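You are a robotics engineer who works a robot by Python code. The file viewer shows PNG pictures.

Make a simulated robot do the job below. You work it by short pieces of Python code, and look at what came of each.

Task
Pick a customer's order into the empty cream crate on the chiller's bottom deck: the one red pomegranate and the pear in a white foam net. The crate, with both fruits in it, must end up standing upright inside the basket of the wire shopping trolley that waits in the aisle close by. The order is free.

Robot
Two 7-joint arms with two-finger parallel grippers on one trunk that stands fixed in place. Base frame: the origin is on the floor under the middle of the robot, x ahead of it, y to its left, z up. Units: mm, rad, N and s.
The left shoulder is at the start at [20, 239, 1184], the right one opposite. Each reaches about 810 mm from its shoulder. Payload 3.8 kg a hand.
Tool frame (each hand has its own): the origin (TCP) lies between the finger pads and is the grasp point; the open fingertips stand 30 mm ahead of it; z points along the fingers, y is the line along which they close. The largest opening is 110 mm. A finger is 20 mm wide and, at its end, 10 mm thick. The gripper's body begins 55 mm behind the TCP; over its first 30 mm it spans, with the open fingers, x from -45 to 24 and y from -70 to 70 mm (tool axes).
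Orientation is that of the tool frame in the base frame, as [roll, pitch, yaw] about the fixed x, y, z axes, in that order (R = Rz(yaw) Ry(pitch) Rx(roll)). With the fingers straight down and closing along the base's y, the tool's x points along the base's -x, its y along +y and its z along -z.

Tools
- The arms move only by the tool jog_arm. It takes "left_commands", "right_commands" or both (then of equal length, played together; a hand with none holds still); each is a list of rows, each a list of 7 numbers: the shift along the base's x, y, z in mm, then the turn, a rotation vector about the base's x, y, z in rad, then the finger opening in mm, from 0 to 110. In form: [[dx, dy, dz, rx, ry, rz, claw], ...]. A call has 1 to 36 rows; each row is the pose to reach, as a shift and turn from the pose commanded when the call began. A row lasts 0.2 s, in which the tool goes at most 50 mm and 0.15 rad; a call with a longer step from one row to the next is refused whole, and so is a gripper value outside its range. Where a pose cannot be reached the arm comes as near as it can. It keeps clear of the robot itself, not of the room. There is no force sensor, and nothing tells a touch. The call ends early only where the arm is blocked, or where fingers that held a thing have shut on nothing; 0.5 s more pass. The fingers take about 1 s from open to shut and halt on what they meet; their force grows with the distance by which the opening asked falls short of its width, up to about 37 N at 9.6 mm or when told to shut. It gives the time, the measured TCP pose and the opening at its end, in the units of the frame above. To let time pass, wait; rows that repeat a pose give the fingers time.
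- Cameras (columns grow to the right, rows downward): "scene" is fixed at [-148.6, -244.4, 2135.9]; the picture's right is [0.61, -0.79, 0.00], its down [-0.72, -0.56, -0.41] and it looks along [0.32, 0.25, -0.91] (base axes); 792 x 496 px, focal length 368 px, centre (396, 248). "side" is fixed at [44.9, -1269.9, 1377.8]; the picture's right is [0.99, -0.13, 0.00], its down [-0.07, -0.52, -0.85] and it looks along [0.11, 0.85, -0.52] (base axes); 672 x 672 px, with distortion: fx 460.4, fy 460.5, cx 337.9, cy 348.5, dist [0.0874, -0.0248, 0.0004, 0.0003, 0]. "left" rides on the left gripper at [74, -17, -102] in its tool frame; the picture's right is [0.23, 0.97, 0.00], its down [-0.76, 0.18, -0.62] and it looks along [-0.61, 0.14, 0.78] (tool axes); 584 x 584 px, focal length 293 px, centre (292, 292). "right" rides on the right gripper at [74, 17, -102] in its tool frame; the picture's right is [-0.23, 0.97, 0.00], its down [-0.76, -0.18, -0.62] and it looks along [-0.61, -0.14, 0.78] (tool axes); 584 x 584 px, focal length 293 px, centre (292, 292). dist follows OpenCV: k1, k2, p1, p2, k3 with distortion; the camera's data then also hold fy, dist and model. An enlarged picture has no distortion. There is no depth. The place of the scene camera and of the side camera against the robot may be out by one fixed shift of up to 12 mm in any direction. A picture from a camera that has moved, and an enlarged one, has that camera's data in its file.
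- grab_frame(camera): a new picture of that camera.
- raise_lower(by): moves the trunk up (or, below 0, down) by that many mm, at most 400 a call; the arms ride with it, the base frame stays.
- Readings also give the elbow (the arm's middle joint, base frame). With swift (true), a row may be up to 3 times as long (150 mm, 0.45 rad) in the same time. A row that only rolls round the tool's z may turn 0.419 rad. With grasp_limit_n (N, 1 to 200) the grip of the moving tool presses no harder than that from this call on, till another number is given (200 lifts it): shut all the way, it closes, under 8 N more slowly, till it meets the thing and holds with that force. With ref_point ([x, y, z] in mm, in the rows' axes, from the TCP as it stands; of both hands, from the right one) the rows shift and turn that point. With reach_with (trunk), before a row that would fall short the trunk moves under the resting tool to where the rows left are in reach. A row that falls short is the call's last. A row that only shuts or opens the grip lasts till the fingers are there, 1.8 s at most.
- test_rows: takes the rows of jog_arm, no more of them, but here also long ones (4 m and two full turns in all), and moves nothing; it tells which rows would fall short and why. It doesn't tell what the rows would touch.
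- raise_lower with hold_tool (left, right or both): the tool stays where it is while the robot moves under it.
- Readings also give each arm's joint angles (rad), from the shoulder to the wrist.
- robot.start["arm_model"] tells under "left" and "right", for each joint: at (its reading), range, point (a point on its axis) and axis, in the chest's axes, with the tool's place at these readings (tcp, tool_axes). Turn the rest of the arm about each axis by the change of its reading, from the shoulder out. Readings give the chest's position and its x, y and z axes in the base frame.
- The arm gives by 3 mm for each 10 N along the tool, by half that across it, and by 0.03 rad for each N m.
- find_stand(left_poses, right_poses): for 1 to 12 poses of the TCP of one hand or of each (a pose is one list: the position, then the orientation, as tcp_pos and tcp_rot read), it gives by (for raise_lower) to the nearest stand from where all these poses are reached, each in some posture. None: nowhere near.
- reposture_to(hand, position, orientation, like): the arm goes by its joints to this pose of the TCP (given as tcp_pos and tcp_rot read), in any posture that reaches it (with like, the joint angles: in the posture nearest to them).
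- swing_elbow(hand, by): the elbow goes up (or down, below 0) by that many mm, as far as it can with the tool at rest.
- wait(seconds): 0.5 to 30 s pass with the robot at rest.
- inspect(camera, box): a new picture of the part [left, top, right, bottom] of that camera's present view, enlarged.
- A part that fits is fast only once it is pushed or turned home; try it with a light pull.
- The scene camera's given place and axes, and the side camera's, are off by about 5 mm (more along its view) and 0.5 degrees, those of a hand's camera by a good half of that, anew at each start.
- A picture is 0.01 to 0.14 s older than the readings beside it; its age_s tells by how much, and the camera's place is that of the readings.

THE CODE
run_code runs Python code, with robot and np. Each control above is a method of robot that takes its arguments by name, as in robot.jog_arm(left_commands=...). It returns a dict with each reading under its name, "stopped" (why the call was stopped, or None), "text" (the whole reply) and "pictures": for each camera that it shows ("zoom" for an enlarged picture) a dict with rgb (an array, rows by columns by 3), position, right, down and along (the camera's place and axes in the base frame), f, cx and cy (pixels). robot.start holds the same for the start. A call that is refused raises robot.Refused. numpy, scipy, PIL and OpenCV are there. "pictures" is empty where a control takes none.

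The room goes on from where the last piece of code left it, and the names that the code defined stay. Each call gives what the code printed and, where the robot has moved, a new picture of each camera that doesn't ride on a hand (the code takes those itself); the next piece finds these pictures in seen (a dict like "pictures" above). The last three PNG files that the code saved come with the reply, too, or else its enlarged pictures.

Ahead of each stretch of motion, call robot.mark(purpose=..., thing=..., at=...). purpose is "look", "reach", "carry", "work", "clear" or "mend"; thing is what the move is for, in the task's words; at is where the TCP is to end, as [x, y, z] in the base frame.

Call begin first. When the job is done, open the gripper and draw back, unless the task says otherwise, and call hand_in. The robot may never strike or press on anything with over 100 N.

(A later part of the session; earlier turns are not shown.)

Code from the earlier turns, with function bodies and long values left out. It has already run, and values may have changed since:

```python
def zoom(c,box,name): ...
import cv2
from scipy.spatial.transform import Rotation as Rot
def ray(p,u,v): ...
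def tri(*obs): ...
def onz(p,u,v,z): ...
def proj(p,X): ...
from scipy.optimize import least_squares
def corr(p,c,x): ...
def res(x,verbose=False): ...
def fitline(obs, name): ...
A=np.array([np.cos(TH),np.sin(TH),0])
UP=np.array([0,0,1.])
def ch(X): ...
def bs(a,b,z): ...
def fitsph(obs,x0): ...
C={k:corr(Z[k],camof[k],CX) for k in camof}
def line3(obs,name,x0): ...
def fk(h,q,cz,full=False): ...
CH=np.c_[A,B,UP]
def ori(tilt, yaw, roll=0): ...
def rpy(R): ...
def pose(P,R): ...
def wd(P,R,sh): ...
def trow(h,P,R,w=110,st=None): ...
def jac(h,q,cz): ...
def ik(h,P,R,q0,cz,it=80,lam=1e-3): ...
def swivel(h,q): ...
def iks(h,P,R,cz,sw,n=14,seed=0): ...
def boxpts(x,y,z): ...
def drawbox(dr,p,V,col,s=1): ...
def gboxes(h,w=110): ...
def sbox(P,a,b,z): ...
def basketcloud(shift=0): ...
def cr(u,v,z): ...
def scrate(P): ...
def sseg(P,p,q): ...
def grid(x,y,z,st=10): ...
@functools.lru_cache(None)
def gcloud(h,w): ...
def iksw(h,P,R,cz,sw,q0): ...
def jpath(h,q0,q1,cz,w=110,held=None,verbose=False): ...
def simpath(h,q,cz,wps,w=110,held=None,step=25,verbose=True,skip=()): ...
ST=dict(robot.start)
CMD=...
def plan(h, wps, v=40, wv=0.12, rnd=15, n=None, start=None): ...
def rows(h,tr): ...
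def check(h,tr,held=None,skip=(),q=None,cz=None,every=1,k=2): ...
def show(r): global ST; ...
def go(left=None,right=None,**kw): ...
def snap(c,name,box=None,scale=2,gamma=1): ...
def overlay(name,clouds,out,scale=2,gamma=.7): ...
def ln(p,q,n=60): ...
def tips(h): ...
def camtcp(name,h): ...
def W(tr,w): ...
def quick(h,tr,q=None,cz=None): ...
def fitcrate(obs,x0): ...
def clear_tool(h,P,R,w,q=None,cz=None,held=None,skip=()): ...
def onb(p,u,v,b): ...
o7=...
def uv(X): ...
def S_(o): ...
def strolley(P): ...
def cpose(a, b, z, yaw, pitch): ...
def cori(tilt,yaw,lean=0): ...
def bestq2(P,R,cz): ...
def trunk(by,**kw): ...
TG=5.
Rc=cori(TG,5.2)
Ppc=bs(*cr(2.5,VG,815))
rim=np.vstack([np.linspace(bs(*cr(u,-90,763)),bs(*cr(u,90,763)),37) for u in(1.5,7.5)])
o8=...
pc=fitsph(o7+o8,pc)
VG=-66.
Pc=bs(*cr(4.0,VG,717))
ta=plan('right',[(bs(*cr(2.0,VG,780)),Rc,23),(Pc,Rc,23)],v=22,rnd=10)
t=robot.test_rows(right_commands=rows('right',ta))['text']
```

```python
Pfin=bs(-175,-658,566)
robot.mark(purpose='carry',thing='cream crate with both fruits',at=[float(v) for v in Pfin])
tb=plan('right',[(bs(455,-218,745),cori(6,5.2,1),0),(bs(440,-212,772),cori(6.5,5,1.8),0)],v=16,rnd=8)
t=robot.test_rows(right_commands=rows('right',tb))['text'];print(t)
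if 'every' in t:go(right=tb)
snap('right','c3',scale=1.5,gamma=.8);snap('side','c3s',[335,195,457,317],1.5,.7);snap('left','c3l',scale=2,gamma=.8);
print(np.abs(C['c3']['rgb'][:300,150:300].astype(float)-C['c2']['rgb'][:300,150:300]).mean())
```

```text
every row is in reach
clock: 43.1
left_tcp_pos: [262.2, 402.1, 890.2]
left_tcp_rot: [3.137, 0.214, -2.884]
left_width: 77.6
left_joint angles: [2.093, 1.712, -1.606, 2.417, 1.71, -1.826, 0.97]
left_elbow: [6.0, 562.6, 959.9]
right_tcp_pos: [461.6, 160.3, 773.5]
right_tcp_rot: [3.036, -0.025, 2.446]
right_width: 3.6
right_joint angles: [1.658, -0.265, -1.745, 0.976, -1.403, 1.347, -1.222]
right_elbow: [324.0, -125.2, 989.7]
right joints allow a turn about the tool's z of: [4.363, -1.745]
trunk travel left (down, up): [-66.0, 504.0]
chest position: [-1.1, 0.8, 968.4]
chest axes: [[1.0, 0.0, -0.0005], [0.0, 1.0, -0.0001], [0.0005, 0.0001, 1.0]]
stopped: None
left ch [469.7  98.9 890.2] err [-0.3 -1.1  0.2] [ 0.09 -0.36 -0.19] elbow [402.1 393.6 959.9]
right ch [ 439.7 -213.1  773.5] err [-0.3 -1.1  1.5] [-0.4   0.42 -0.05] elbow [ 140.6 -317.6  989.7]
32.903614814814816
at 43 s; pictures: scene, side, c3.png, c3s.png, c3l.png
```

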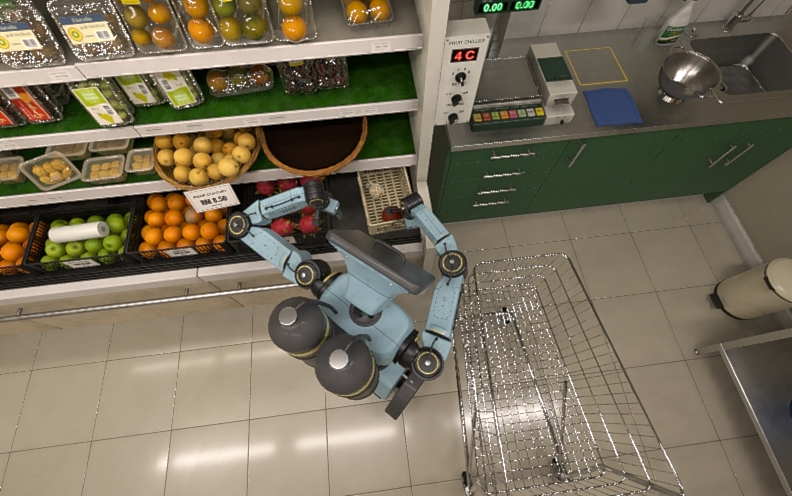

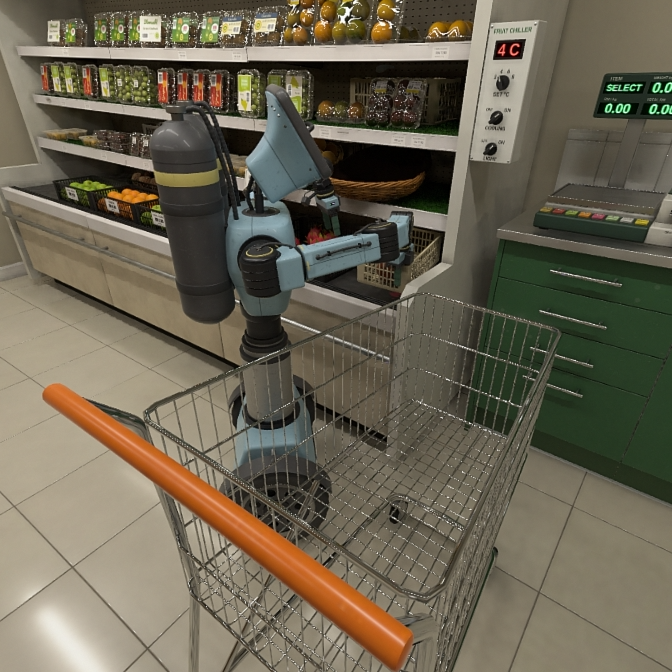

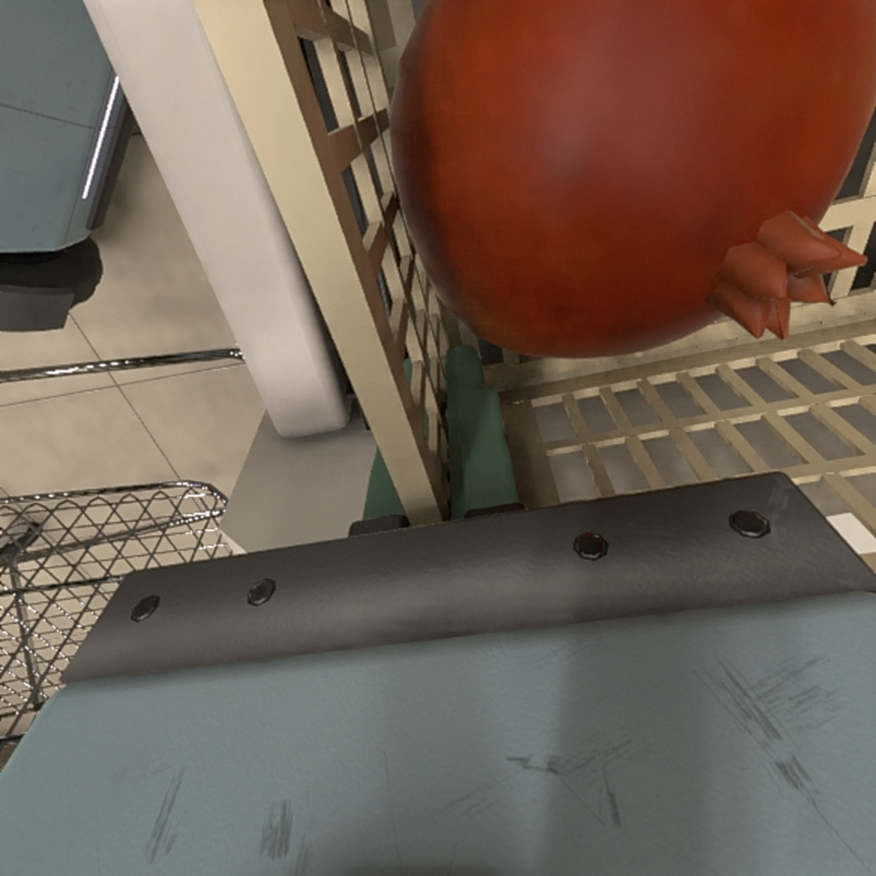

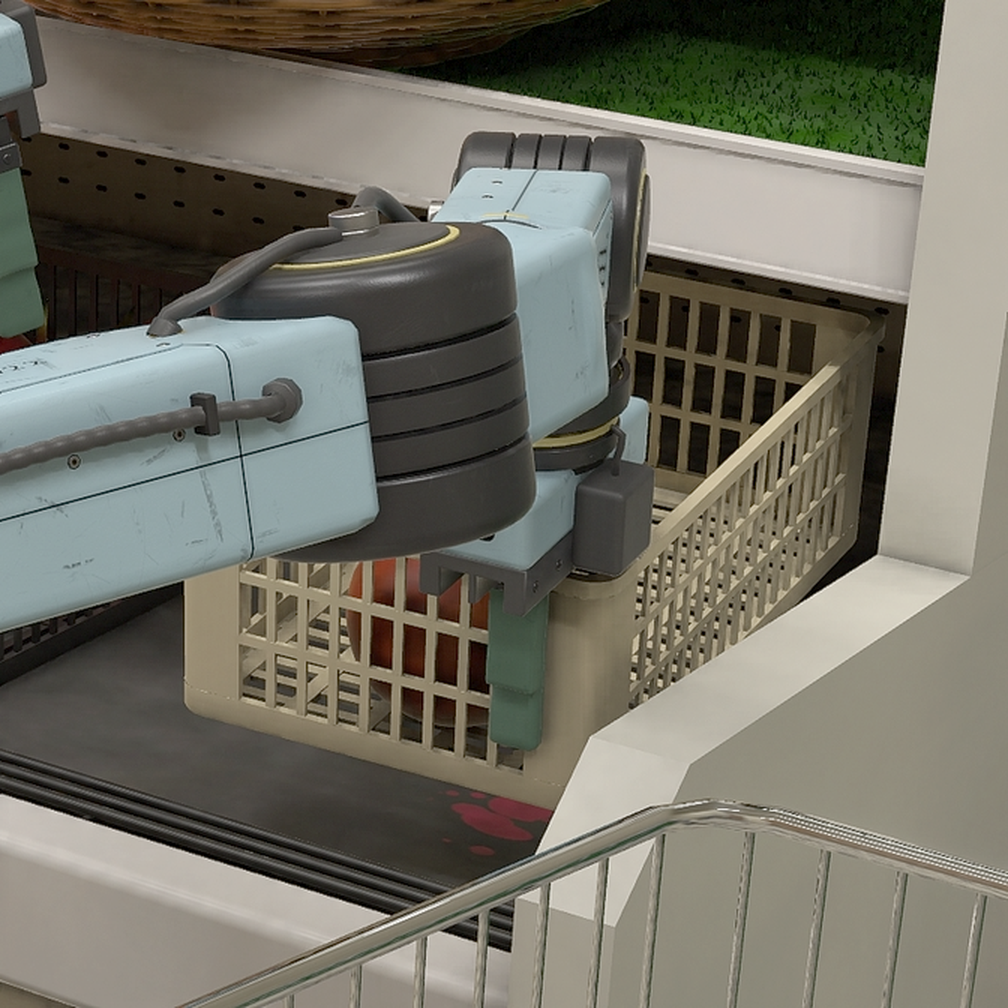

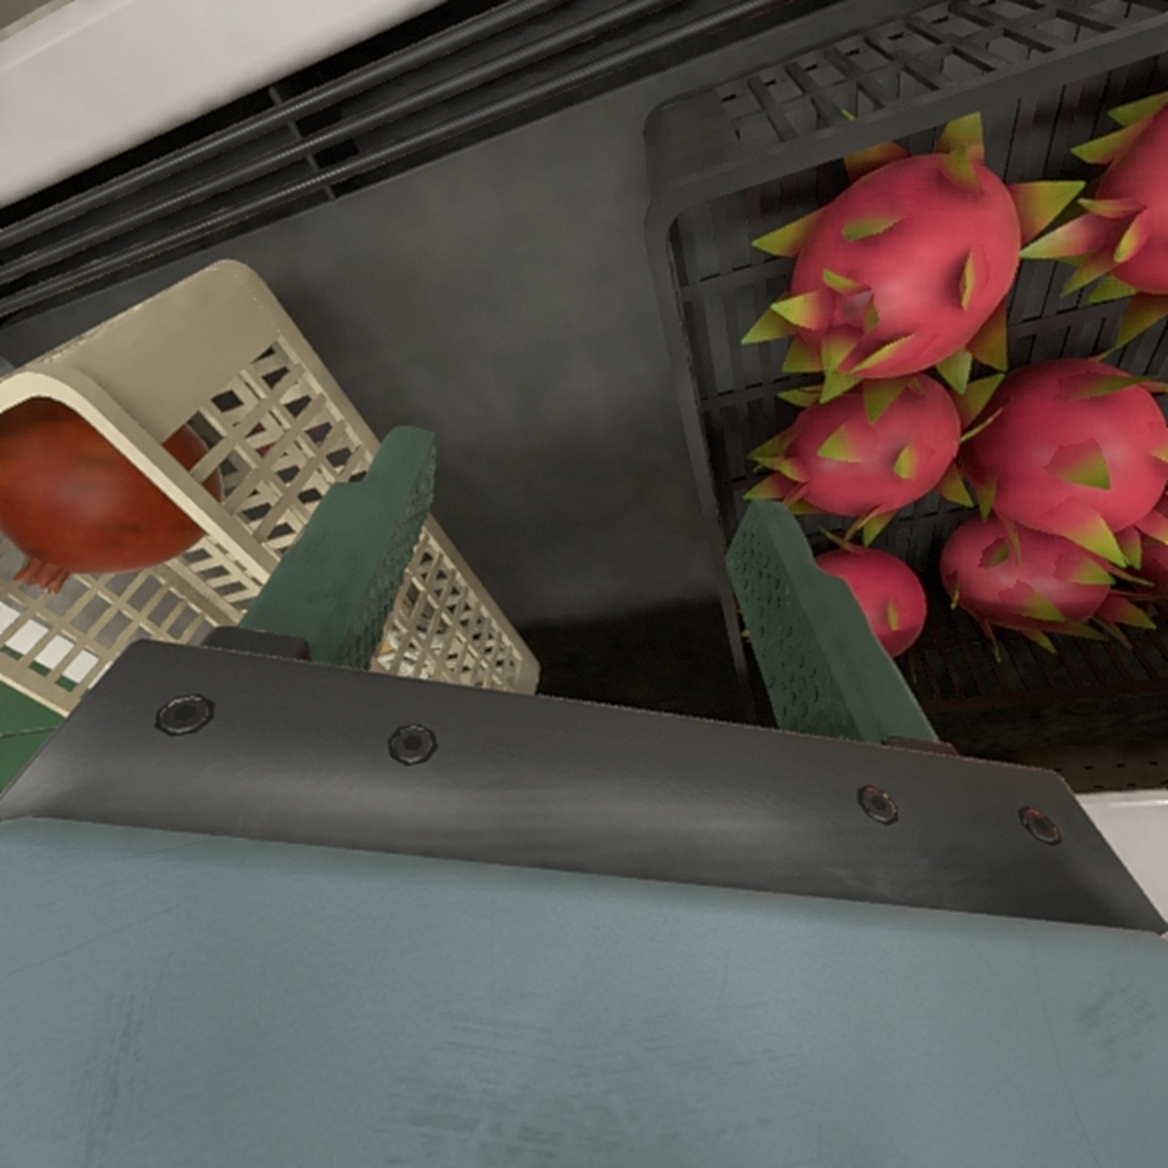

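```python
def crate_tool(dp,dr=0,pts=None):
    # crate points (u,v,z-653) -> tool frame; dp: crate's droop against the hand, dr: left side's droop
    R=cori(dp,5.2,dr);return (np.array([bs(*cr(*p)) for p in pts])-bs(*cr(4.0,VG,717)))@R
def measured(h):return np.array(ST[h+'_tcp_pos']),Rot.from_euler('xyz',ST[h+'_tcp_rot']).as_matrix()
edges={'Rt':[(20,-102,763),(280,-102,763)],'Bt':[(302,-90,763),(302,90,763)],'Lb':[(20,100,653),(280,100,653)],'Fb':[(2,-90,653),(2,90,653)],'Rb':[(20,-100,653),(280,-100,653)]}
def fithold(obs):
    P,R=measured('right')
    def r(x):
        out=[]
        for e,k,u,v in obs:
            p,q=crate_tool(x[0],x[1],edges[e])@R.T+P+x[2]*UP;o,d=ray(C[k],u,v);m=np.cross(q-p,d);out.append((p-o)@m/np.linalg.norm(m))
        return out+[x[2]/2]
    s=least_squares(r,[2.,0,0]);print(s.x,s.fun);return s.x
hx=fithold([('Rt','c3s',880/1.5,324/1.5),('Rt','c3s',660/1.5,540/1.5),('Bt','c3s',650/1.5,272/1.5),('Bt','c3s',860/1.5,310/1.5),('Rb','c3s',850/1.5,546/1.5),('Fb','c3s',200/1.5,716/1.5),('Fb','c3s',545/1.5,807/1.5),('Lb','c3l',256/2,274/2),('Lb','c3l',536/2,657/2),('Fb','c3l',210/2,265/2)])
cpts=[(u,v,z) for u in np.linspace(0,302,13) for v in np.linspace(-102,102,9) for z in (653,708,763) if u in(0,302) or abs(v)==102]
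heldc=(crate_tool(hx[0],hx[1],cpts),0)
def cp(a,b,z,yaw,tilt=6.5,lean=1.8):return bs(a,b,z),cori(tilt,yaw,lean),0.
tc1=plan('right',[cp(300,-208,782,4),cp(272,-212,890,0)],v=30,rnd=22);q1=check('right',W(tc1,6),held=heldc,skip=('crate','pom'),k=3)
up=135
st=(tc1[-1][0]+up*UP,tc1[-1][1],0.)
tc2=plan('right',[cp(190,-360,1025,-6),cp(30,-560,1020,-8),cp(-172,-658,1005,0),cp(-175,-658,700,0)],start=st,v=38,rnd=35);q2=check('right',W(tc2,6),q=q1,cz=969+up,held=heldc,skip=('crate','pom'),k=3)
tc3=plan('right',[cp(-175,-658,566,0,2.5,.4)],start=tc2[-1],v=25);q3=check('right',W(tc3,6),q=q2,cz=969+up,held=heldc,skip=('crate','pom'),k=4)
```

```text
[ 0.5   0.42 -0.05] [-1.31  1.36 -1.2  -0.2  -2.35  0.45  0.27  0.51 -2.    1.31 -0.03]
0 [ 428.9 -211.7  772.8] [ 1.67 -0.22 -1.74  1.07 -1.41  1.33 -1.17] sw 12 e 0.0 [(26, 'held', 'sh1'), (29, 'held', 'lowwall'), (32, 'held', 'lip1')]
1 [ 406.8 -211.1  774.4] [ 1.69 -0.15 -1.75  1.22 -1.42  1.31 -1.09] sw 13 e 0.0 [(25, 'held', 'sh1'), (27, 'held', 'lip1'), (30, 'held', 'lowwall')]
2 [ 379.1 -210.3  776.4] [ 1.71 -0.07 -1.75  1.39 -1.43  1.3  -1.  ] sw 14 e 0.0 [(23, 'held', 'lip1'), (23, 'held', 'sh1'), (31, 'held', 'lowwall')]
3 [ 351.4 -209.5  778.4] [ 1.73  0.   -1.76  1.54 -1.44  1.28 -0.92] sw 14 e 0.0 [(24, 'held', 'lip1'), (25, 'held', 'sh1'), (32, 'held', 'lowwall')]
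4 [ 324.8 -208.8  781.7] [ 1.76  0.07 -1.76  1.67 -1.46  1.27 -0.84] sw 15 e 0.0 [(33, 'held', 'lowwall'), (35, 'held', 'lip1'), (37, 'held', 'sh1')]
5 [ 304.1 -208.6  792. ] [ 1.78  0.12 -1.75  1.77 -1.45  1.28 -0.79] sw 15 e 0.0 [(35, 'held', 'lowwall'), (49, 'held', 'lip1'), (52, 'held', 'sh1')]
6 [ 292.6 -209.2  813.4] [ 1.82  0.15 -1.72  1.82 -1.41  1.3  -0.76] sw 15 e 0.0 [(36, 'held', 'lowwall'), (58, 'held', 'wall'), (59, 'held', 'lip1')]
7 [ 285.1 -210.1  839.6] [ 1.87  0.17 -1.68  1.84 -1.37  1.34 -0.75] sw 15 e 0.0 [(34, 'held', 'lowwall'), (58, 'held', 'wall'), (64, 'held', 'lip1')]
8 [ 278.5 -211.1  864.8] [ 1.91  0.19 -1.64  1.85 -1.32  1.38 -0.74] sw 15 e 0.0 [(42, 'held', 'lowwall'), (59, 'held', 'wall'), (69, 'held', 'basket')]
9 [ 274.2 -211.7  881.6] [ 1.93  0.2  -1.62  1.85 -1.29  1.4  -0.73] sw 15 e 0.0 [(53, 'held', 'lowwall'), (61, 'held', 'wall'), (63, 'held', 'basket')]
10 [ 272. -212.  890.] [ 1.95  0.21 -1.61  1.85 -1.27  1.41 -0.73] sw 15 e 0.0 [(60, 'held', 'lowwall'), (61, 'held', 'basket'), (62, 'held', 'wall')]
worst [(23, 'held', 'lip1'), (23, 'held', 'sh1'), (24, 'held', 'lip1')]
0 [ 264.9 -224.8 1025. ] [ 1.95  0.25 -1.61  1.87 -1.27  1.42 -0.74] sw 15 e 0.0 [(56, 'held', 'basket'), (63, 'held', 'wall'), (67, 'held', 'panel')]
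1 [ 250.7 -250.5 1025. ] [ 1.94  0.33 -1.62  1.92 -1.27  1.42 -0.76] sw 14 e 0.0 [(53, 'held', 'panel'), (76, 'held', 'wall'), (85, 'held', 'basket')]
2 [ 232.9 -282.5 1025. ] [ 1.94  0.44 -1.63  1.96 -1.28  1.44 -0.8 ] sw 12 e 0.0 [(63, 'held', 'panel'), (93, 'held', 'wall'), (118, 'held', 'lip1')]
3 [ 215.  -314.5 1025. ] [ 1.94  0.54 -1.64  1.98 -1.28  1.45 -0.85] sw 11 e 0.0 [(78, 'held', 'panel'), (107, 'held', 'wall'), (114, 'held', 'trolley')]
4 [ 196.4 -345.9 1024.9] [ 1.94  0.64 -1.65  2.   -1.29  1.47 -0.91] sw 9 e 0.0 [(94, 'held', 'panel'), (98, 'held', 'trolley'), (122, 'held', 'wall')]
5 [ 175.9 -376.1 1024.5] [ 1.94  0.74 -1.66  2.01 -1.29  1.49 -0.99] sw 7 e 0.0 [(92, 'held', 'trolley'), (110, 'held', 'panel'), (128, 'fing', 'trolley')]
6 [ 153.7 -405.2 1023.9] [ 1.94  0.84 -1.66  2.02 -1.3   1.51 -1.07] sw 5 e 0.0 [(91, 'held', 'trolley'), (122, 'fing', 'trolley'), (128, 'held', 'panel')]
7 [ 130.9 -433.9 1023.2] [ 1.94  0.93 -1.67  2.01 -1.31  1.54 -1.16] sw 4 e 0.0 [(89, 'held', 'trolley'), (121, 'fing', 'trolley'), (146, 'held', 'panel')]
8 [ 108.  -462.5 1022.4] [ 1.94  1.02 -1.68  2.   -1.32  1.56 -1.25] sw 2 e 0.0 [(87, 'held', 'trolley'), (122, 'fing', 'trolley'), (167, 'held', 'panel')]
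9 [  85.1 -491.1 1021.7] [ 1.94  1.1  -1.68  1.96 -1.33  1.59 -1.36] sw 0 e 0.0 [(86, 'held', 'trolley'), (130, 'fing', 'trolley'), (189, 'held', 'panel')]
10 [  62.  -519.3 1021. ] [ 1.94  1.16 -1.69  1.92 -1.34  1.61 -1.46] sw -1 e 0.0 [(84, 'held', 'trolley'), (145, 'fing', 'trolley'), (185, 'upper', 'trolley')]
11 [  37.3 -545.6 1019.9] [ 1.94  1.22 -1.69  1.87 -1.35  1.64 -1.57] sw -3 e 0.0 [(83, 'held', 'trolley'), (162, 'fing', 'trolley'), (181, 'upper', 'trolley')]
12 [   9.  -567.5 1018.3] [ 1.94  1.29 -1.69  1.83 -1.37  1.66 -1.68] sw -4 e 0.0 [(80, 'held', 'trolley'), (177, 'upper', 'trolley'), (179, 'fing', 'trolley')]
13 [ -22.5 -585.1 1016.1] [ 1.95  1.36 -1.69  1.8  -1.38  1.69 -1.79] sw -6 e 0.0 [(75, 'held', 'trolley'), (172, 'upper', 'trolley'), (180, 'elbow', 'trolley')]
14 [ -55.2 -601.3 1013.7] [ 1.95  1.42 -1.69  1.76 -1.4   1.71 -1.92] sw -8 e 0.0 [(74, 'held', 'trolley'), (167, 'upper', 'trolley'), (170, 'elbow', 'trolley')]
15 [ -88.1 -617.3 1011.2] [ 1.96  1.48 -1.69  1.71 -1.42  1.74 -2.04] sw -9 e 0.0 [(78, 'held', 'trolley'), (160, 'elbow', 'trolley'), (162, 'upper', 'trolley')]
16 [-120.3 -632.9 1008.1] [ 1.96  1.52 -1.69  1.65 -1.44  1.76 -2.17] sw -10 e 0.0 [(86, 'held', 'trolley'), (152, 'elbow', 'trolley'), (158, 'upper', 'trolley')]
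17 [-148.5 -646.5 1000.6] [ 1.95  1.56 -1.7   1.59 -1.46  1.76 -2.29] sw -11 e 0.0 [(93, 'held', 'trolley'), (146, 'elbow', 'trolley'), (154, 'upper', 'trolley')]
18 [-165.7 -654.8  981.8] [ 1.93  1.59 -1.72  1.56 -1.47  1.72 -2.36] sw -9 e 0.0 [(91, 'held', 'trolley'), (140, 'elbow', 'trolley'), (150, 'upper', 'trolley')]
19 [-171.7 -657.6  951. ] [ 1.89  1.61 -1.77  1.56 -1.48  1.64 -2.4 ] sw -6 e 0.0 [(69, 'held', 'trolley'), (135, 'elbow', 'trolley'), (141, 'fing', 'trolley')]
20 [-172.8 -658.   915.2] [ 1.84  1.61 -1.82  1.56 -1.48  1.53 -2.41] sw -1 e 0.0 [(52, 'held', 'trolley'), (124, 'body', 'trolley'), (131, 'elbow', 'trolley')]
21 [-173.2 -658.   878.6] [ 1.78  1.61 -1.89  1.55 -1.47  1.41 -2.42] sw 4 e 0.0 [(50, 'held', 'trolley'), (108, 'body', 'trolley'), (129, 'elbow', 'trolley')]
22 [-173.6 -658.   842. ] [ 1.73  1.59 -1.95  1.53 -1.46  1.3  -2.44] sw 10 e 0.0 [(50, 'held', 'trolley'), (99, 'body', 'trolley'), (121, 'flange', 'trolley')]
23 [-174.  -658.   805.3] [ 1.67  1.55 -2.01  1.5  -1.43  1.17 -2.46] sw 15 e 0.0 [(51, 'held', 'trolley'), (98, 'body', 'trolley'), (112, 'flange', 'trolley')]
24 [-174.3 -658.   768.7] [ 1.6   1.5  -2.08  1.45 -1.38  1.05 -2.49] sw 22 e 0.0 [(51, 'held', 'trolley'), (98, 'body', 'trolley'), (109, 'wrist', 'trolley')]
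25 [-174.7 -658.   734.3] [ 1.53  1.44 -2.12  1.38 -1.32  0.94 -2.53] sw 28 e 0.1 [(52, 'held', 'trolley'), (98, 'body', 'trolley'), (99, 'wrist', 'trolley')]
26 [-174.9 -658.   711.4] [ 1.47  1.4  -2.15  1.33 -1.26  0.87 -2.56] sw 33 e 0.0 [(52, 'held', 'trolley'), (97, 'wrist', 'trolley'), (98, 'body', 'trolley')]
27 [-175. -658.  700.] [ 1.43  1.37 -2.16  1.31 -1.23  0.83 -2.58] sw 35 e 0.0 [(52, 'held', 'trolley'), (98, 'body', 'trolley'), (98, 'wrist', 'trolley')]
worst [(50, 'held', 'trolley'), (50, 'held', 'trolley'), (51, 'held', 'trolley')]
0 [-175.  -658.   691.2] [ 1.41  1.35 -2.16  1.29 -1.21  0.81 -2.59] sw 36 e 0.0 [(52, 'held', 'trolley'), (98, 'body', 'trolley'), (98, 'wrist', 'trolley'), (111, 'flange', 'trolley')]
1 [-175.  -658.   673.5] [ 1.36  1.31 -2.17  1.24 -1.18  0.76 -2.61] sw 39 e 0.0 [(52, 'held', 'trolley'), (98, 'body', 'trolley'), (99, 'wrist', 'trolley'), (111, 'flange', 'trolley')]
2 [-175.  -658.   651.5] [ 1.29  1.26 -2.18  1.18 -1.12  0.71 -2.64] sw 43 e 0.0 [(53, 'held', 'trolley'), (98, 'body', 'trolley'), (100, 'wrist', 'trolley'), (110, 'elbow', 'trolley')]
3 [-175.  -658.   629.4] [ 1.22  1.2  -2.17  1.11 -1.07  0.67 -2.68] sw 46 e 0.0 [(53, 'held', 'trolley'), (99, 'body', 'trolley'), (100, 'elbow', 'trolley'), (101, 'wrist', 'trolley')]
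4 [-175.  -658.   607.4] [ 1.14  1.14 -2.15  1.03 -1.01  0.64 -2.72] sw 49 e 0.0 [(54, 'held', 'trolley'), (88, 'elbow', 'trolley'), (92, 'upper', 'trolley'), (99, 'body', 'trolley')]
5 [-175.  -658.   586.7] [ 1.07  1.08 -2.13  0.94 -0.95  0.63 -2.76] sw 51 e 0.0 [(54, 'held', 'trolley'), (73, 'elbow', 'trolley'), (78, 'upper', 'trolley'), (99, 'body', 'trolley')]
6 [-175.  -658.   572.9] [ 1.01  1.04 -2.11  0.87 -0.91  0.62 -2.8 ] sw 53 e 0.0 [(55, 'held', 'trolley'), (62, 'elbow', 'trolley'), (67, 'upper', 'trolley'), (99, 'body', 'trolley')]
7 [-175. -658.  566.] [ 0.99  1.02 -2.1   0.84 -0.89  0.62 -2.82] sw 53 e 0.0 [(55, 'held', 'trolley'), (56, 'elbow', 'trolley'), (61, 'upper', 'trolley'), (96, 'fore', 'trolley')]
worst [(52, 'held', 'trolley'), (52, 'held', 'trolley'), (53, 'held', 'trolley')]
at 43 s; pictures: none, as the robot has not moved
```

```python
X,e=tri((C['c'],737,262),(C['D'],512,163));print('panel corner',ch(X),e)
tc1=plan('right',[cp(300,-208,780,4,4.8),cp(270,-214,888,0,4.5)],v=28,rnd=22);q1=check('right',W(tc1,6),held=heldc,skip=('crate','pom'),k=3,every=0)
t=robot.test_rows(right_commands=rows('right',tc1))['text'];print(t)
print([clear_tool('right',tc1[-1][0]+d*UP,tc1[-1][1],6,q1,969+d,heldc,('crate','pom'))[0] for d in(30,60,90,135)])
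if 'every' in t:
    r=go(right=tc1)
    if r['stopped'] is None and ST['right_width']>2:trunk(135.)
snap('right','c4',scale=1.5,gamma=.8);snap('scene','c4s',[320,120,480,250],1.3,.8);
```

```text
panel corner [ 632.4 -452.5 1121.4] [4.0, 4.0]
worst [(27, 'held', 'lip1'), (27, 'held', 'sh1'), (27, 'held', 'sh1')]
every row is in reach
[(54, 'held', 'basket'), (51, 'held', 'basket'), (49, 'held', 'basket'), (49, 'held', 'basket')]
clock: 46.5
left_tcp_pos: [262.1, 402.0, 890.2]
left_tcp_rot: [3.137, 0.216, -2.884]
left_width: 77.6
left_joint angles: [2.094, 1.71, -1.604, 2.417, 1.712, -1.827, 0.97]
left_elbow: [8.5, 565.4, 958.1]
right_tcp_pos: [343.4, 38.4, 888.2]
right_tcp_rot: [3.07, -0.033, 2.356]
right_width: 3.6
right_joint angles: [1.95, 0.199, -1.621, 1.822, -1.236, 1.431, -0.75]
right_elbow: [321.3, -273.6, 1085.5]
right joints allow a turn about the tool's z of: [4.189, -2.269]
trunk travel left (down, up): [-66.0, 504.0]
chest position: [0.9, -0.8, 968.0]
chest axes: [[1.0, 0.0, -0.0004], [0.0, 1.0, -0.0001], [0.0004, 0.0001, 1.0]]
stopped: None
left ch [469.6  98.9 890.2] err [-0.4 -1.1  0.2] [ 0.03 -0.45 -0.19] elbow [405.8 393.8 958.1]
right ch [ 270.  -215.7  888.2] err [-0.  -1.7  0.2] [ 0.1   0.4  -0.14] elbow [  33.7 -420.7 1085.5]
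dz 135.0
clock: 48.6
left_tcp_pos: [261.8, 402.1, 1024.2]
left_tcp_rot: [3.137, 0.214, -2.884]
left_width: 77.6
left_joint angles: [2.103, 1.712, -1.62, 2.421, 1.707, -1.824, 0.972]
left_elbow: [7.7, 561.0, 1095.9]
right_tcp_pos: [343.8, 40.3, 1021.4]
right_tcp_rot: [3.07, -0.033, 2.356]
right_width: 3.6
right_joint angles: [1.951, 0.197, -1.628, 1.824, -1.236, 1.422, -0.75]
right_elbow: [319.5, -273.5, 1220.6]
trunk travel left (down, up): [-201.0, 369.0]
chest position: [1.0, 0.8, 1104.9]
chest axes: [[1.0, 0.0, -0.0004], [0.0, 1.0, 0.0], [0.0004, 0.0, 1.0]]
stopped: None
left ch [ 469.4   99.2 1024.2] err [-0.6 -0.8 -0.8] [ 0.09 -0.36 -0.19] elbow [ 402.1  391.2 1095.9]
right ch [ 271.6 -214.6 1021.4] err [ 1.6 -0.6 -1.6] [ 0.1   0.4  -0.14] elbow [  32.5 -419.3 1220.6]
at 49 s; pictures: scene, side, c4.png, c4s.png
```

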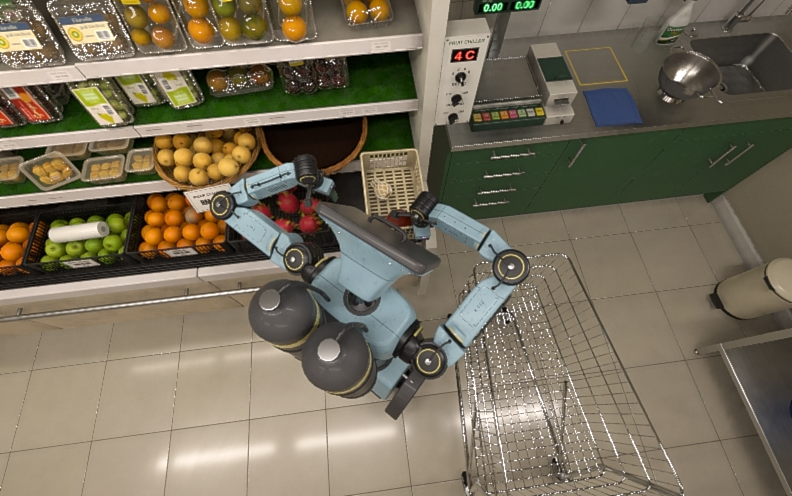

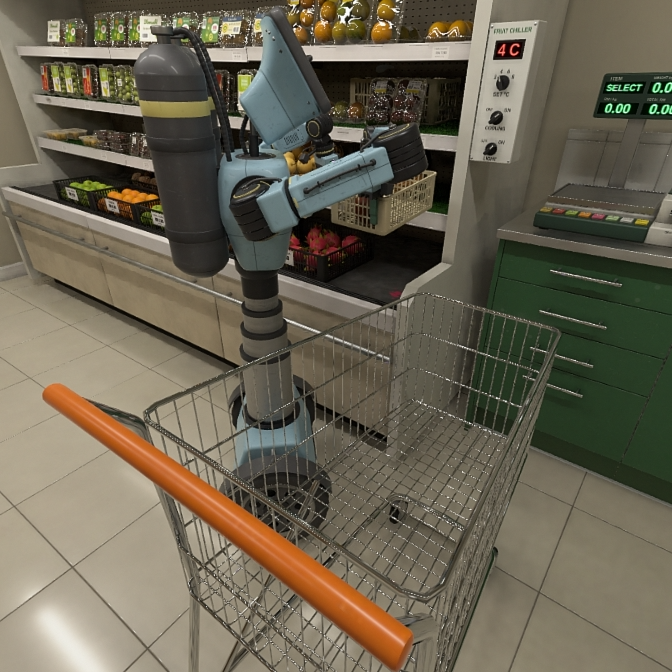

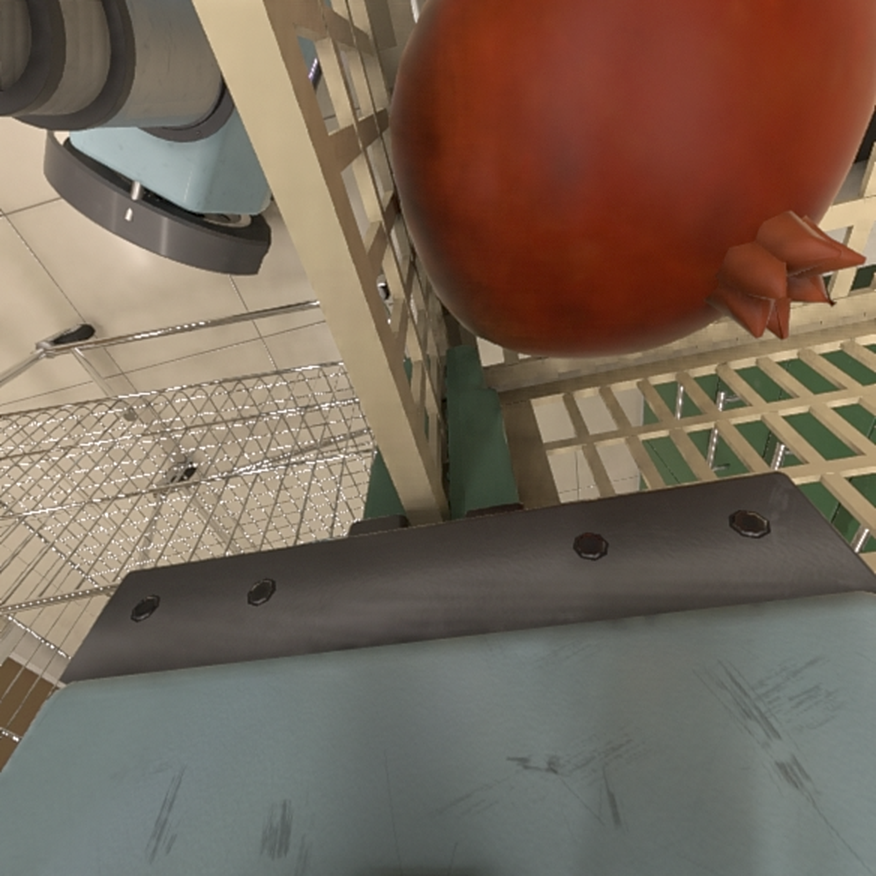

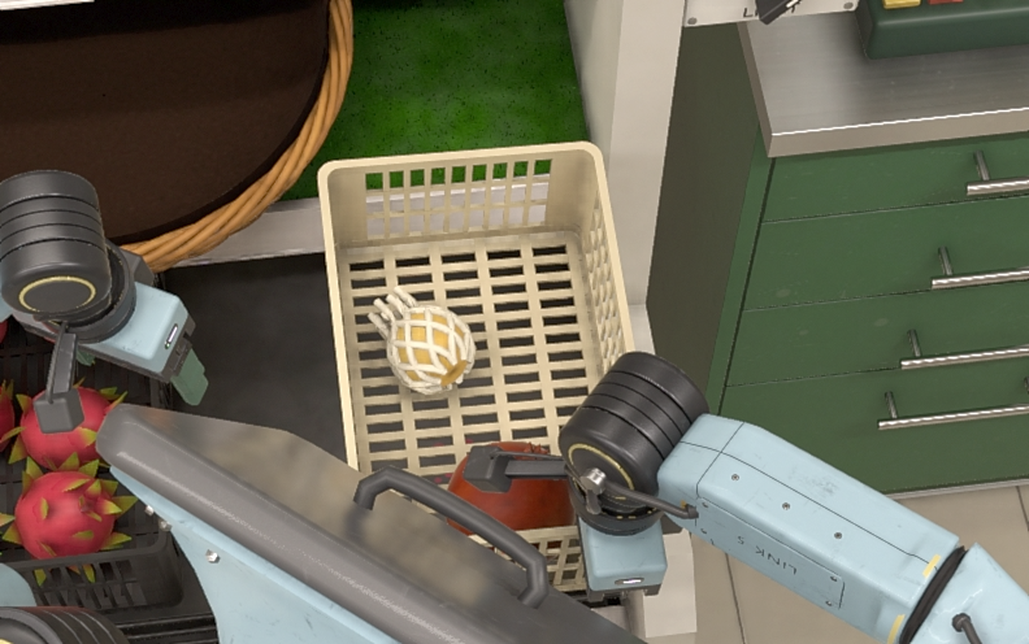

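```python
tc2=plan('right',[cp(185,-360,1022,-5,4.5),cp(25,-555,1015,-6,4.2),cp(-178,-660,1000,0,3.8,1.5),cp(-178,-660,680,0,2.8,1.1)],v=34,rnd=35)
q2=check('right',W(tc2,6),held=heldc,skip=('crate','pom'),k=3,every=3)
tc3=plan('right',[cp(-178,-660,560,0,1.2,.7)],start=tc2[-1],v=45)
t=robot.test_rows(right_commands=rows('right',(tc2+tc3)[-36:]))['text'];print(len(tc2),t)
if 'every' in t:
    robot.mark(purpose='carry',thing='cream crate with both fruits',at=[float(v) for v in bs(-178,-660,565)])
    go(right=tc2);print('sw',swivel('right',np.array(ST['right_joint angles'])))
snap('right','c5',scale=2,gamma=.9);snap('scene','c5s',[455,265,615,400],1.5,.9);snap('side','c5d',[310,310,530,530],1.7,.75);
```

```text
0 [ 263.3 -225.5 1022.9] [ 1.95  0.24 -1.63  1.85 -1.24  1.42 -0.75] sw 16 e 0.0 [(61, 'held', 'basket'), (66, 'held', 'panel'), (66, 'held', 'wall')]
3 [ 216.2 -306.2 1022.4] [ 1.95  0.51 -1.66  1.97 -1.26  1.46 -0.86] sw 12 e 0.0 [(81, 'held', 'panel'), (109, 'held', 'wall'), (117, 'held', 'trolley')]
6 [ 160.6 -389.1 1020.9] [ 1.95  0.78 -1.68  2.02 -1.28  1.51 -1.05] sw 7 e 0.0 [(87, 'held', 'trolley'), (121, 'fing', 'trolley'), (127, 'held', 'panel')]
9 [  97.4 -466.7 1018.2] [ 1.95  1.03 -1.71  1.99 -1.31  1.58 -1.3 ] sw 3 e 0.0 [(82, 'held', 'trolley'), (119, 'fing', 'trolley'), (182, 'held', 'panel')]
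12 [  31.9 -541.6 1015.1] [ 1.95  1.22 -1.72  1.88 -1.35  1.66 -1.59] sw -2 e 0.0 [(77, 'held', 'trolley'), (157, 'fing', 'trolley'), (183, 'upper', 'trolley')]
15 [ -51.2 -594.4 1009.4] [ 1.97  1.4  -1.73  1.78 -1.4   1.73 -1.9 ] sw -6 e 0.0 [(67, 'held', 'trolley'), (170, 'upper', 'trolley'), (174, 'elbow', 'trolley')]
18 [-138.3 -639.5 1001.1] [ 1.98  1.54 -1.73  1.63 -1.48  1.78 -2.23] sw -10 e 0.0 [(87, 'held', 'trolley'), (151, 'elbow', 'trolley'), (157, 'upper', 'trolley')]
21 [-177.3 -659.7  942.1] [ 1.9   1.6  -1.81  1.56 -1.52  1.64 -2.39] sw -4 e 0.0 [(62, 'held', 'trolley'), (136, 'elbow', 'trolley'), (137, 'fing', 'trolley')]
24 [-178.  -660.   842.7] [ 1.75  1.58 -1.97  1.53 -1.5   1.33 -2.41] sw 10 e 0.0 [(57, 'held', 'trolley'), (97, 'body', 'trolley'), (121, 'flange', 'trolley')]
27 [-178.  -660.   742.6] [ 1.56  1.44 -2.13  1.4  -1.4   0.99 -2.46] sw 27 e 0.0 [(57, 'held', 'trolley'), (97, 'body', 'trolley'), (100, 'wrist', 'trolley')]
30 [-178. -660.  680.] [ 1.39  1.31 -2.19  1.26 -1.26  0.8  -2.54] sw 38 e 0.0 [(58, 'held', 'trolley'), (96, 'wrist', 'trolley'), (97, 'body', 'trolley')]
worst [(56, 'held', 'panel'), (57, 'held', 'trolley'), (57, 'held', 'trolley')]
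31 every row is in reach
clock: 56.0
left_tcp_pos: [262.1, 400.7, 1025.4]
left_tcp_rot: [3.137, 0.216, -2.884]
left_width: 77.6
left_joint angles: [2.169, 1.712, -1.677, 2.419, 1.705, -1.836, 0.972]
left_elbow: [7.6, 560.6, 1091.0]
right_tcp_pos: [341.8, -590.6, 678.7]
right_tcp_rot: [3.092, -0.018, 2.353]
right_width: 3.6
right_joint angles: [1.384, 1.314, -2.168, 1.265, -1.269, 0.805, -2.527]
right_elbow: [119.8, -542.4, 1067.3]
right joints allow a turn about the tool's z of: [5.585, -0.349]
trunk travel left (down, up): [-201.0, 369.0]
chest position: [-0.3, -0.5, 1103.6]
chest axes: [[1.0, 0.0, -0.0003], [0.0, 1.0, 0.0005], [0.0003, -0.0005, 1.0]]
stopped: None
left ch [ 468.7   98.  1025.4] err [-1.3 -2.   0.4] [ 0.03 -0.45 -0.19] elbow [ 401.8  391.  1091. ]
right ch [-175.9 -659.3  678.7] err [ 2.1  0.7 -1.3] [-0.07 -0.04 -0.24] elbow [-298.8 -468.2 1067.3]
sw 37.70466180749707
at 56 s; pictures: scene, side, c5.png, c5s.png, c5d.png
```

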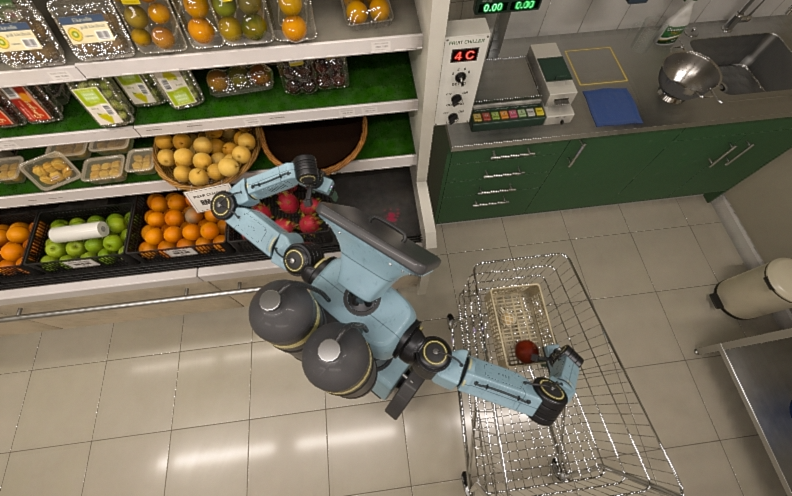

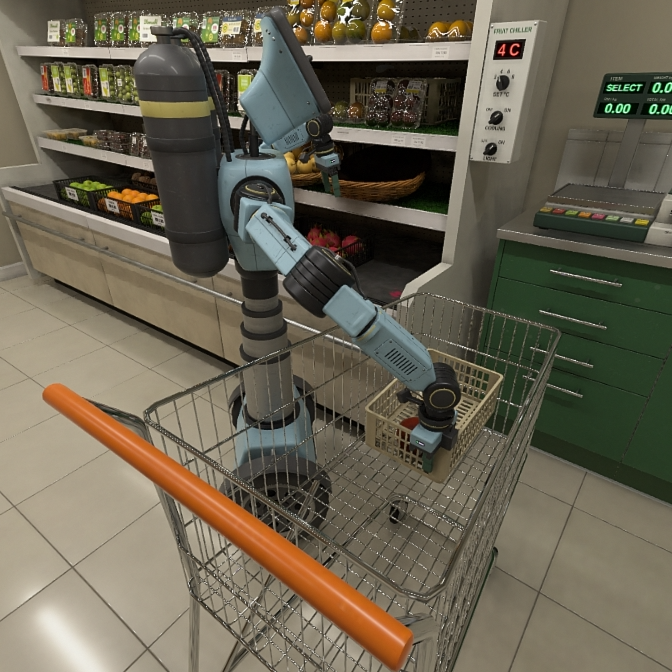

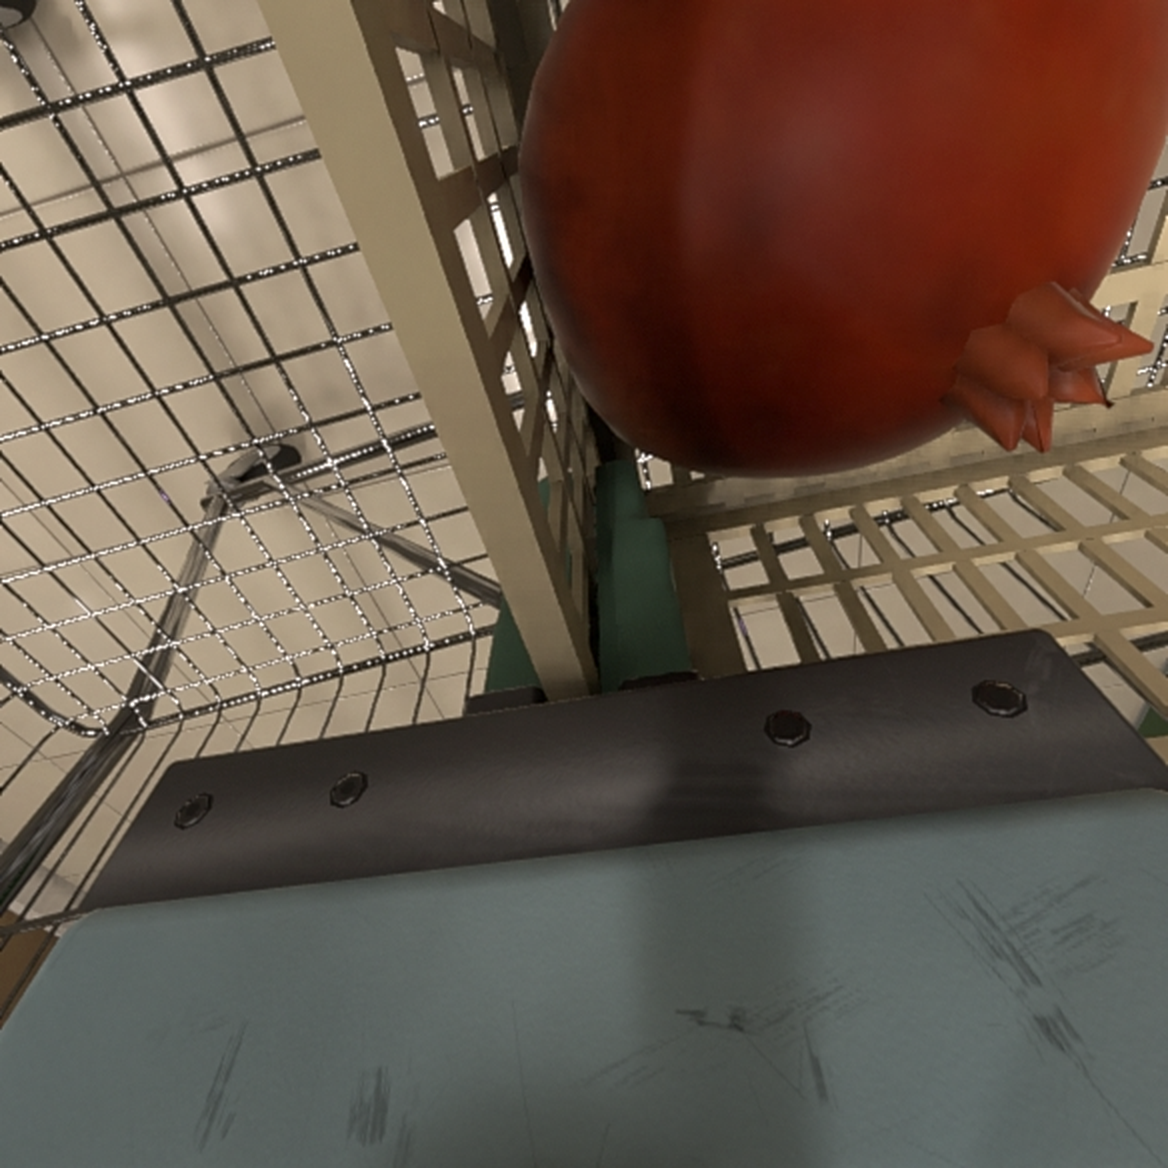

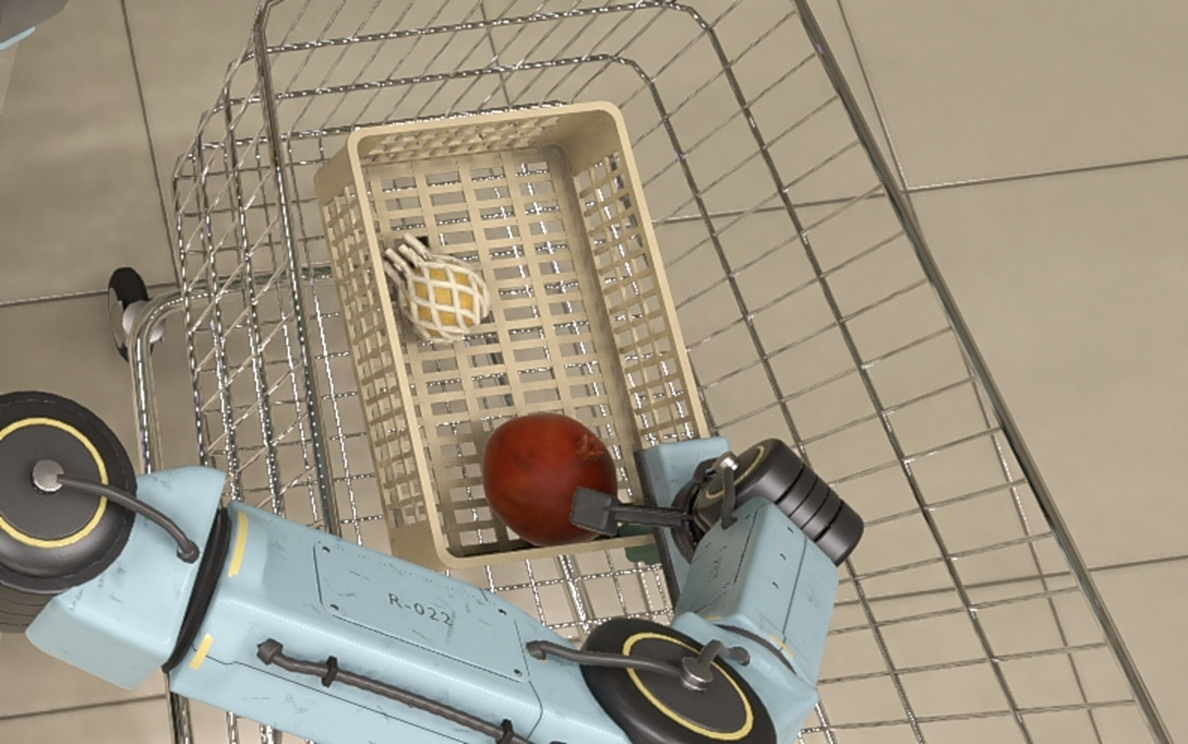

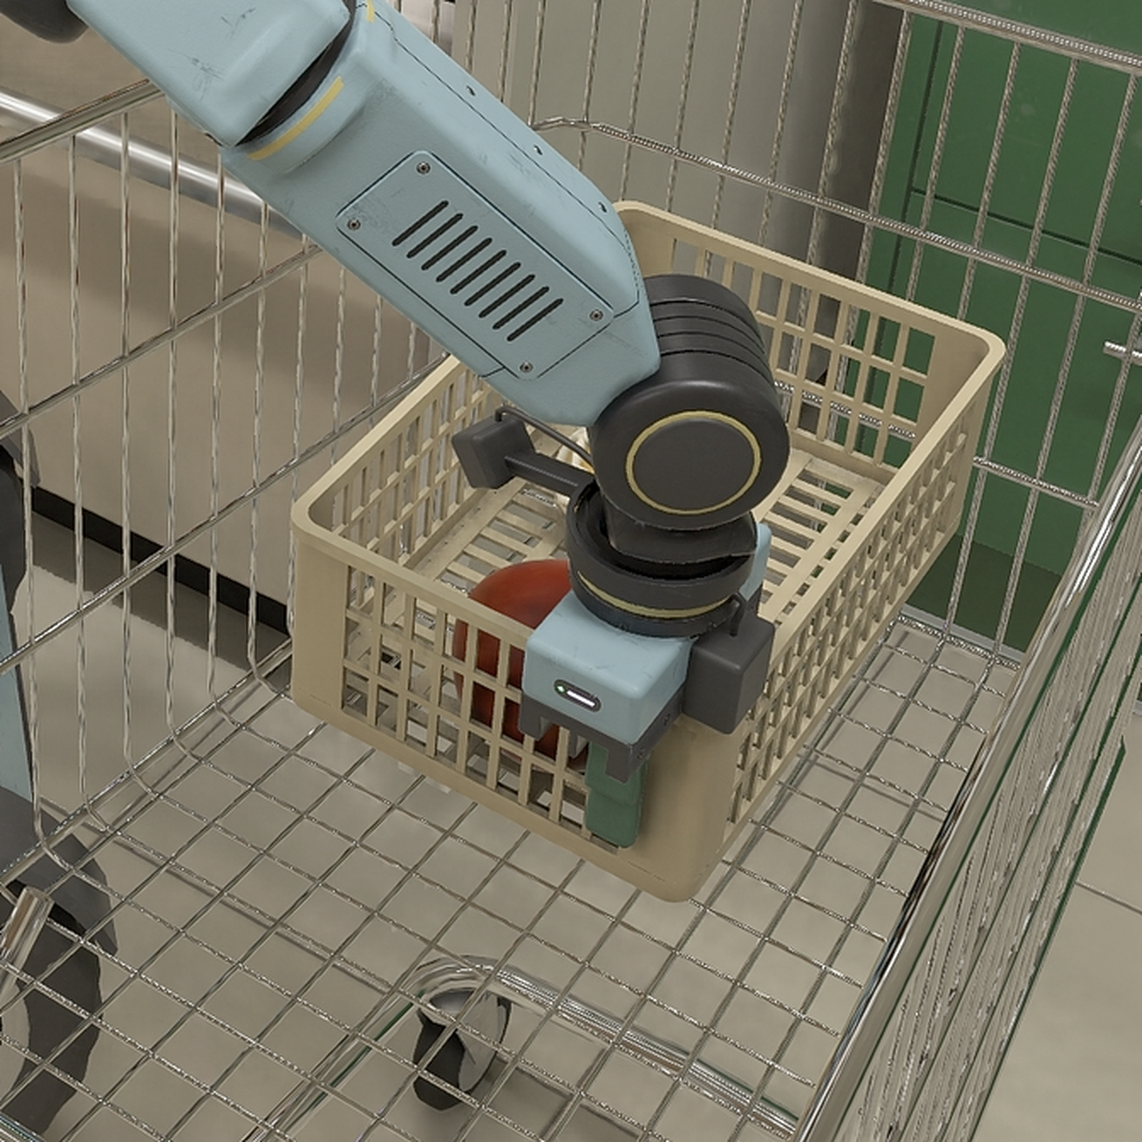

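```python
for z in(495,500,505,510):
    sp=(ch(onz(C['ts2'],852/1.6,30/1.6,z))[0]-ch(onz(C['ts2'],1041/1.6,520/1.6,z))[0])/8
    Ls=[[(53,106),(127,84),(205,62)],[(45,232),(111,213),(183,193),(259,171)],[(36,338),(96,322),(162,303),(230,284),(302,263)]]
    Q=[np.array([ch(onz(C['c5'],u/2,v/2,z)) for u,v in L]) for L in Ls]
    print(z,round(sp,2),[np.diff(q[:,0]).round(1) for q in Q],[q[-1,:2] for q in Q])
def rect(p,z,a=(-480,-215),b=(-770,-560),s=3):
    aa,bb=np.meshgrid(np.arange(*a,1/s),np.arange(*b,1/s));X=np.c_[aa.ravel(),bb.ravel(),np.full(aa.size,z)]@CH.T
    U=proj(p,X).astype('float32')-.5;g=p['rgb'].astype('float32').mean(2)
    im=cv2.remap(g,U[:,0].reshape(aa.shape),U[:,1].reshape(aa.shape),cv2.INTER_LINEAR,borderMode=cv2.BORDER_REPLICATE)
    e=np.abs(im-cv2.medianBlur(im.astype('uint8'),41));return cv2.GaussianBlur(np.minimum(e,40),(0,0),3)
def ncc(x,y):x=x-x.mean();y=y-y.mean();return float((x*y).sum()/np.sqrt((x*x).sum()*(y*y).sum()))
print('hand-scene',[(z,round(ncc(rect(C['c5'],z,(-480,-270)),rect(C['ts2'],z,(-480,-270))),2)) for z in range(488,520,2)])
print('side-scene front',[(z,round(ncc(rect(C['td1'],z,(0,150),(-700,-570)),rect(C['ts1'],z,(0,150),(-700,-570))),2)) for z in range(488,520,2)])
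print('side-scene mid',[(z,round(ncc(rect(C['td2'],z,(-220,-80),(-700,-540)),rect(C['ts1'],z,(-220,-80),(-700,-540))),2)) for z in range(488,520,2)])
print('side-hand',[(z,round(ncc(rect(C['td2'],z,(-320,-225),(-760,-570)),rect(C['c5'],z,(-320,-225),(-760,-570))),2)) for z in range(488,520,2)])
```

```text
495 31.89 [array([30.3, 30.8]), array([30.3, 31.9, 33. ]), array([30.2, 32.8, 32.9, 33.9])] [array([-281.7, -536. ]), array([-280.7, -569.4]), array([-280.8, -602.5])]
500 31.79 [array([29.7, 30.4]), array([29.6, 31.5, 32.4]), array([29.7, 32.3, 32.3, 33.3])] [array([-279.7, -536.9]), array([-278.7, -569.7]), array([-278.8, -602.2])]
505 31.69 [array([29.2, 29.8]), array([29.1, 30.9, 31.9]), array([29.2, 31.7, 31.7, 32.8])] [array([-277.7, -537.8]), array([-276.7, -570. ]), array([-276.8, -602. ])]
510 31.59 [array([28.8, 29.3]), array([28.6, 30.3, 31.3]), array([28.6, 31.2, 31.1, 32.2])] [array([-275.6, -538.7]), array([-274.7, -570.3]), array([-274.8, -601.7])]
hand-scene [(488, 0.41), (490, 0.41), (492, 0.31), (494, 0.18), (496, 0.07), (498, 0.0), (500, -0.04), (502, -0.07), (504, -0.09), (506, -0.1), (508, -0.11), (510, -0.12), (512, -0.12), (514, -0.13), (516, -0.11), (518, -0.08)]
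side-scene front [(488, 0.17), (490, 0.3), (492, 0.4), (494, 0.43), (496, 0.35), (498, 0.24), (500, 0.11), (502, -0.01), (504, -0.09), (506, -0.13), (508, -0.16), (510, -0.17), (512, -0.17), (514, -0.18), (516, -0.19), (518, -0.19)]
side-scene mid [(488, 0.22), (490, 0.32), (492, 0.39), (494, 0.4), (496, 0.34), (498, 0.19), (500, 0.05), (502, -0.06), (504, -0.12), (506, -0.15), (508, -0.16), (510, -0.17), (512, -0.18), (514, -0.18), (516, -0.18), (518, -0.18)]
side-hand [(488, 0.09), (490, 0.31), (492, 0.43), (494, 0.37), (496, 0.29), (498, 0.21), (500, 0.11), (502, 0.03), (504, -0.03), (506, -0.09), (508, -0.12), (510, -0.15), (512, -0.18), (514, -0.18), (516, -0.15), (518, -0.07)]
at 56 s; pictures: none, as the robot has not moved
```

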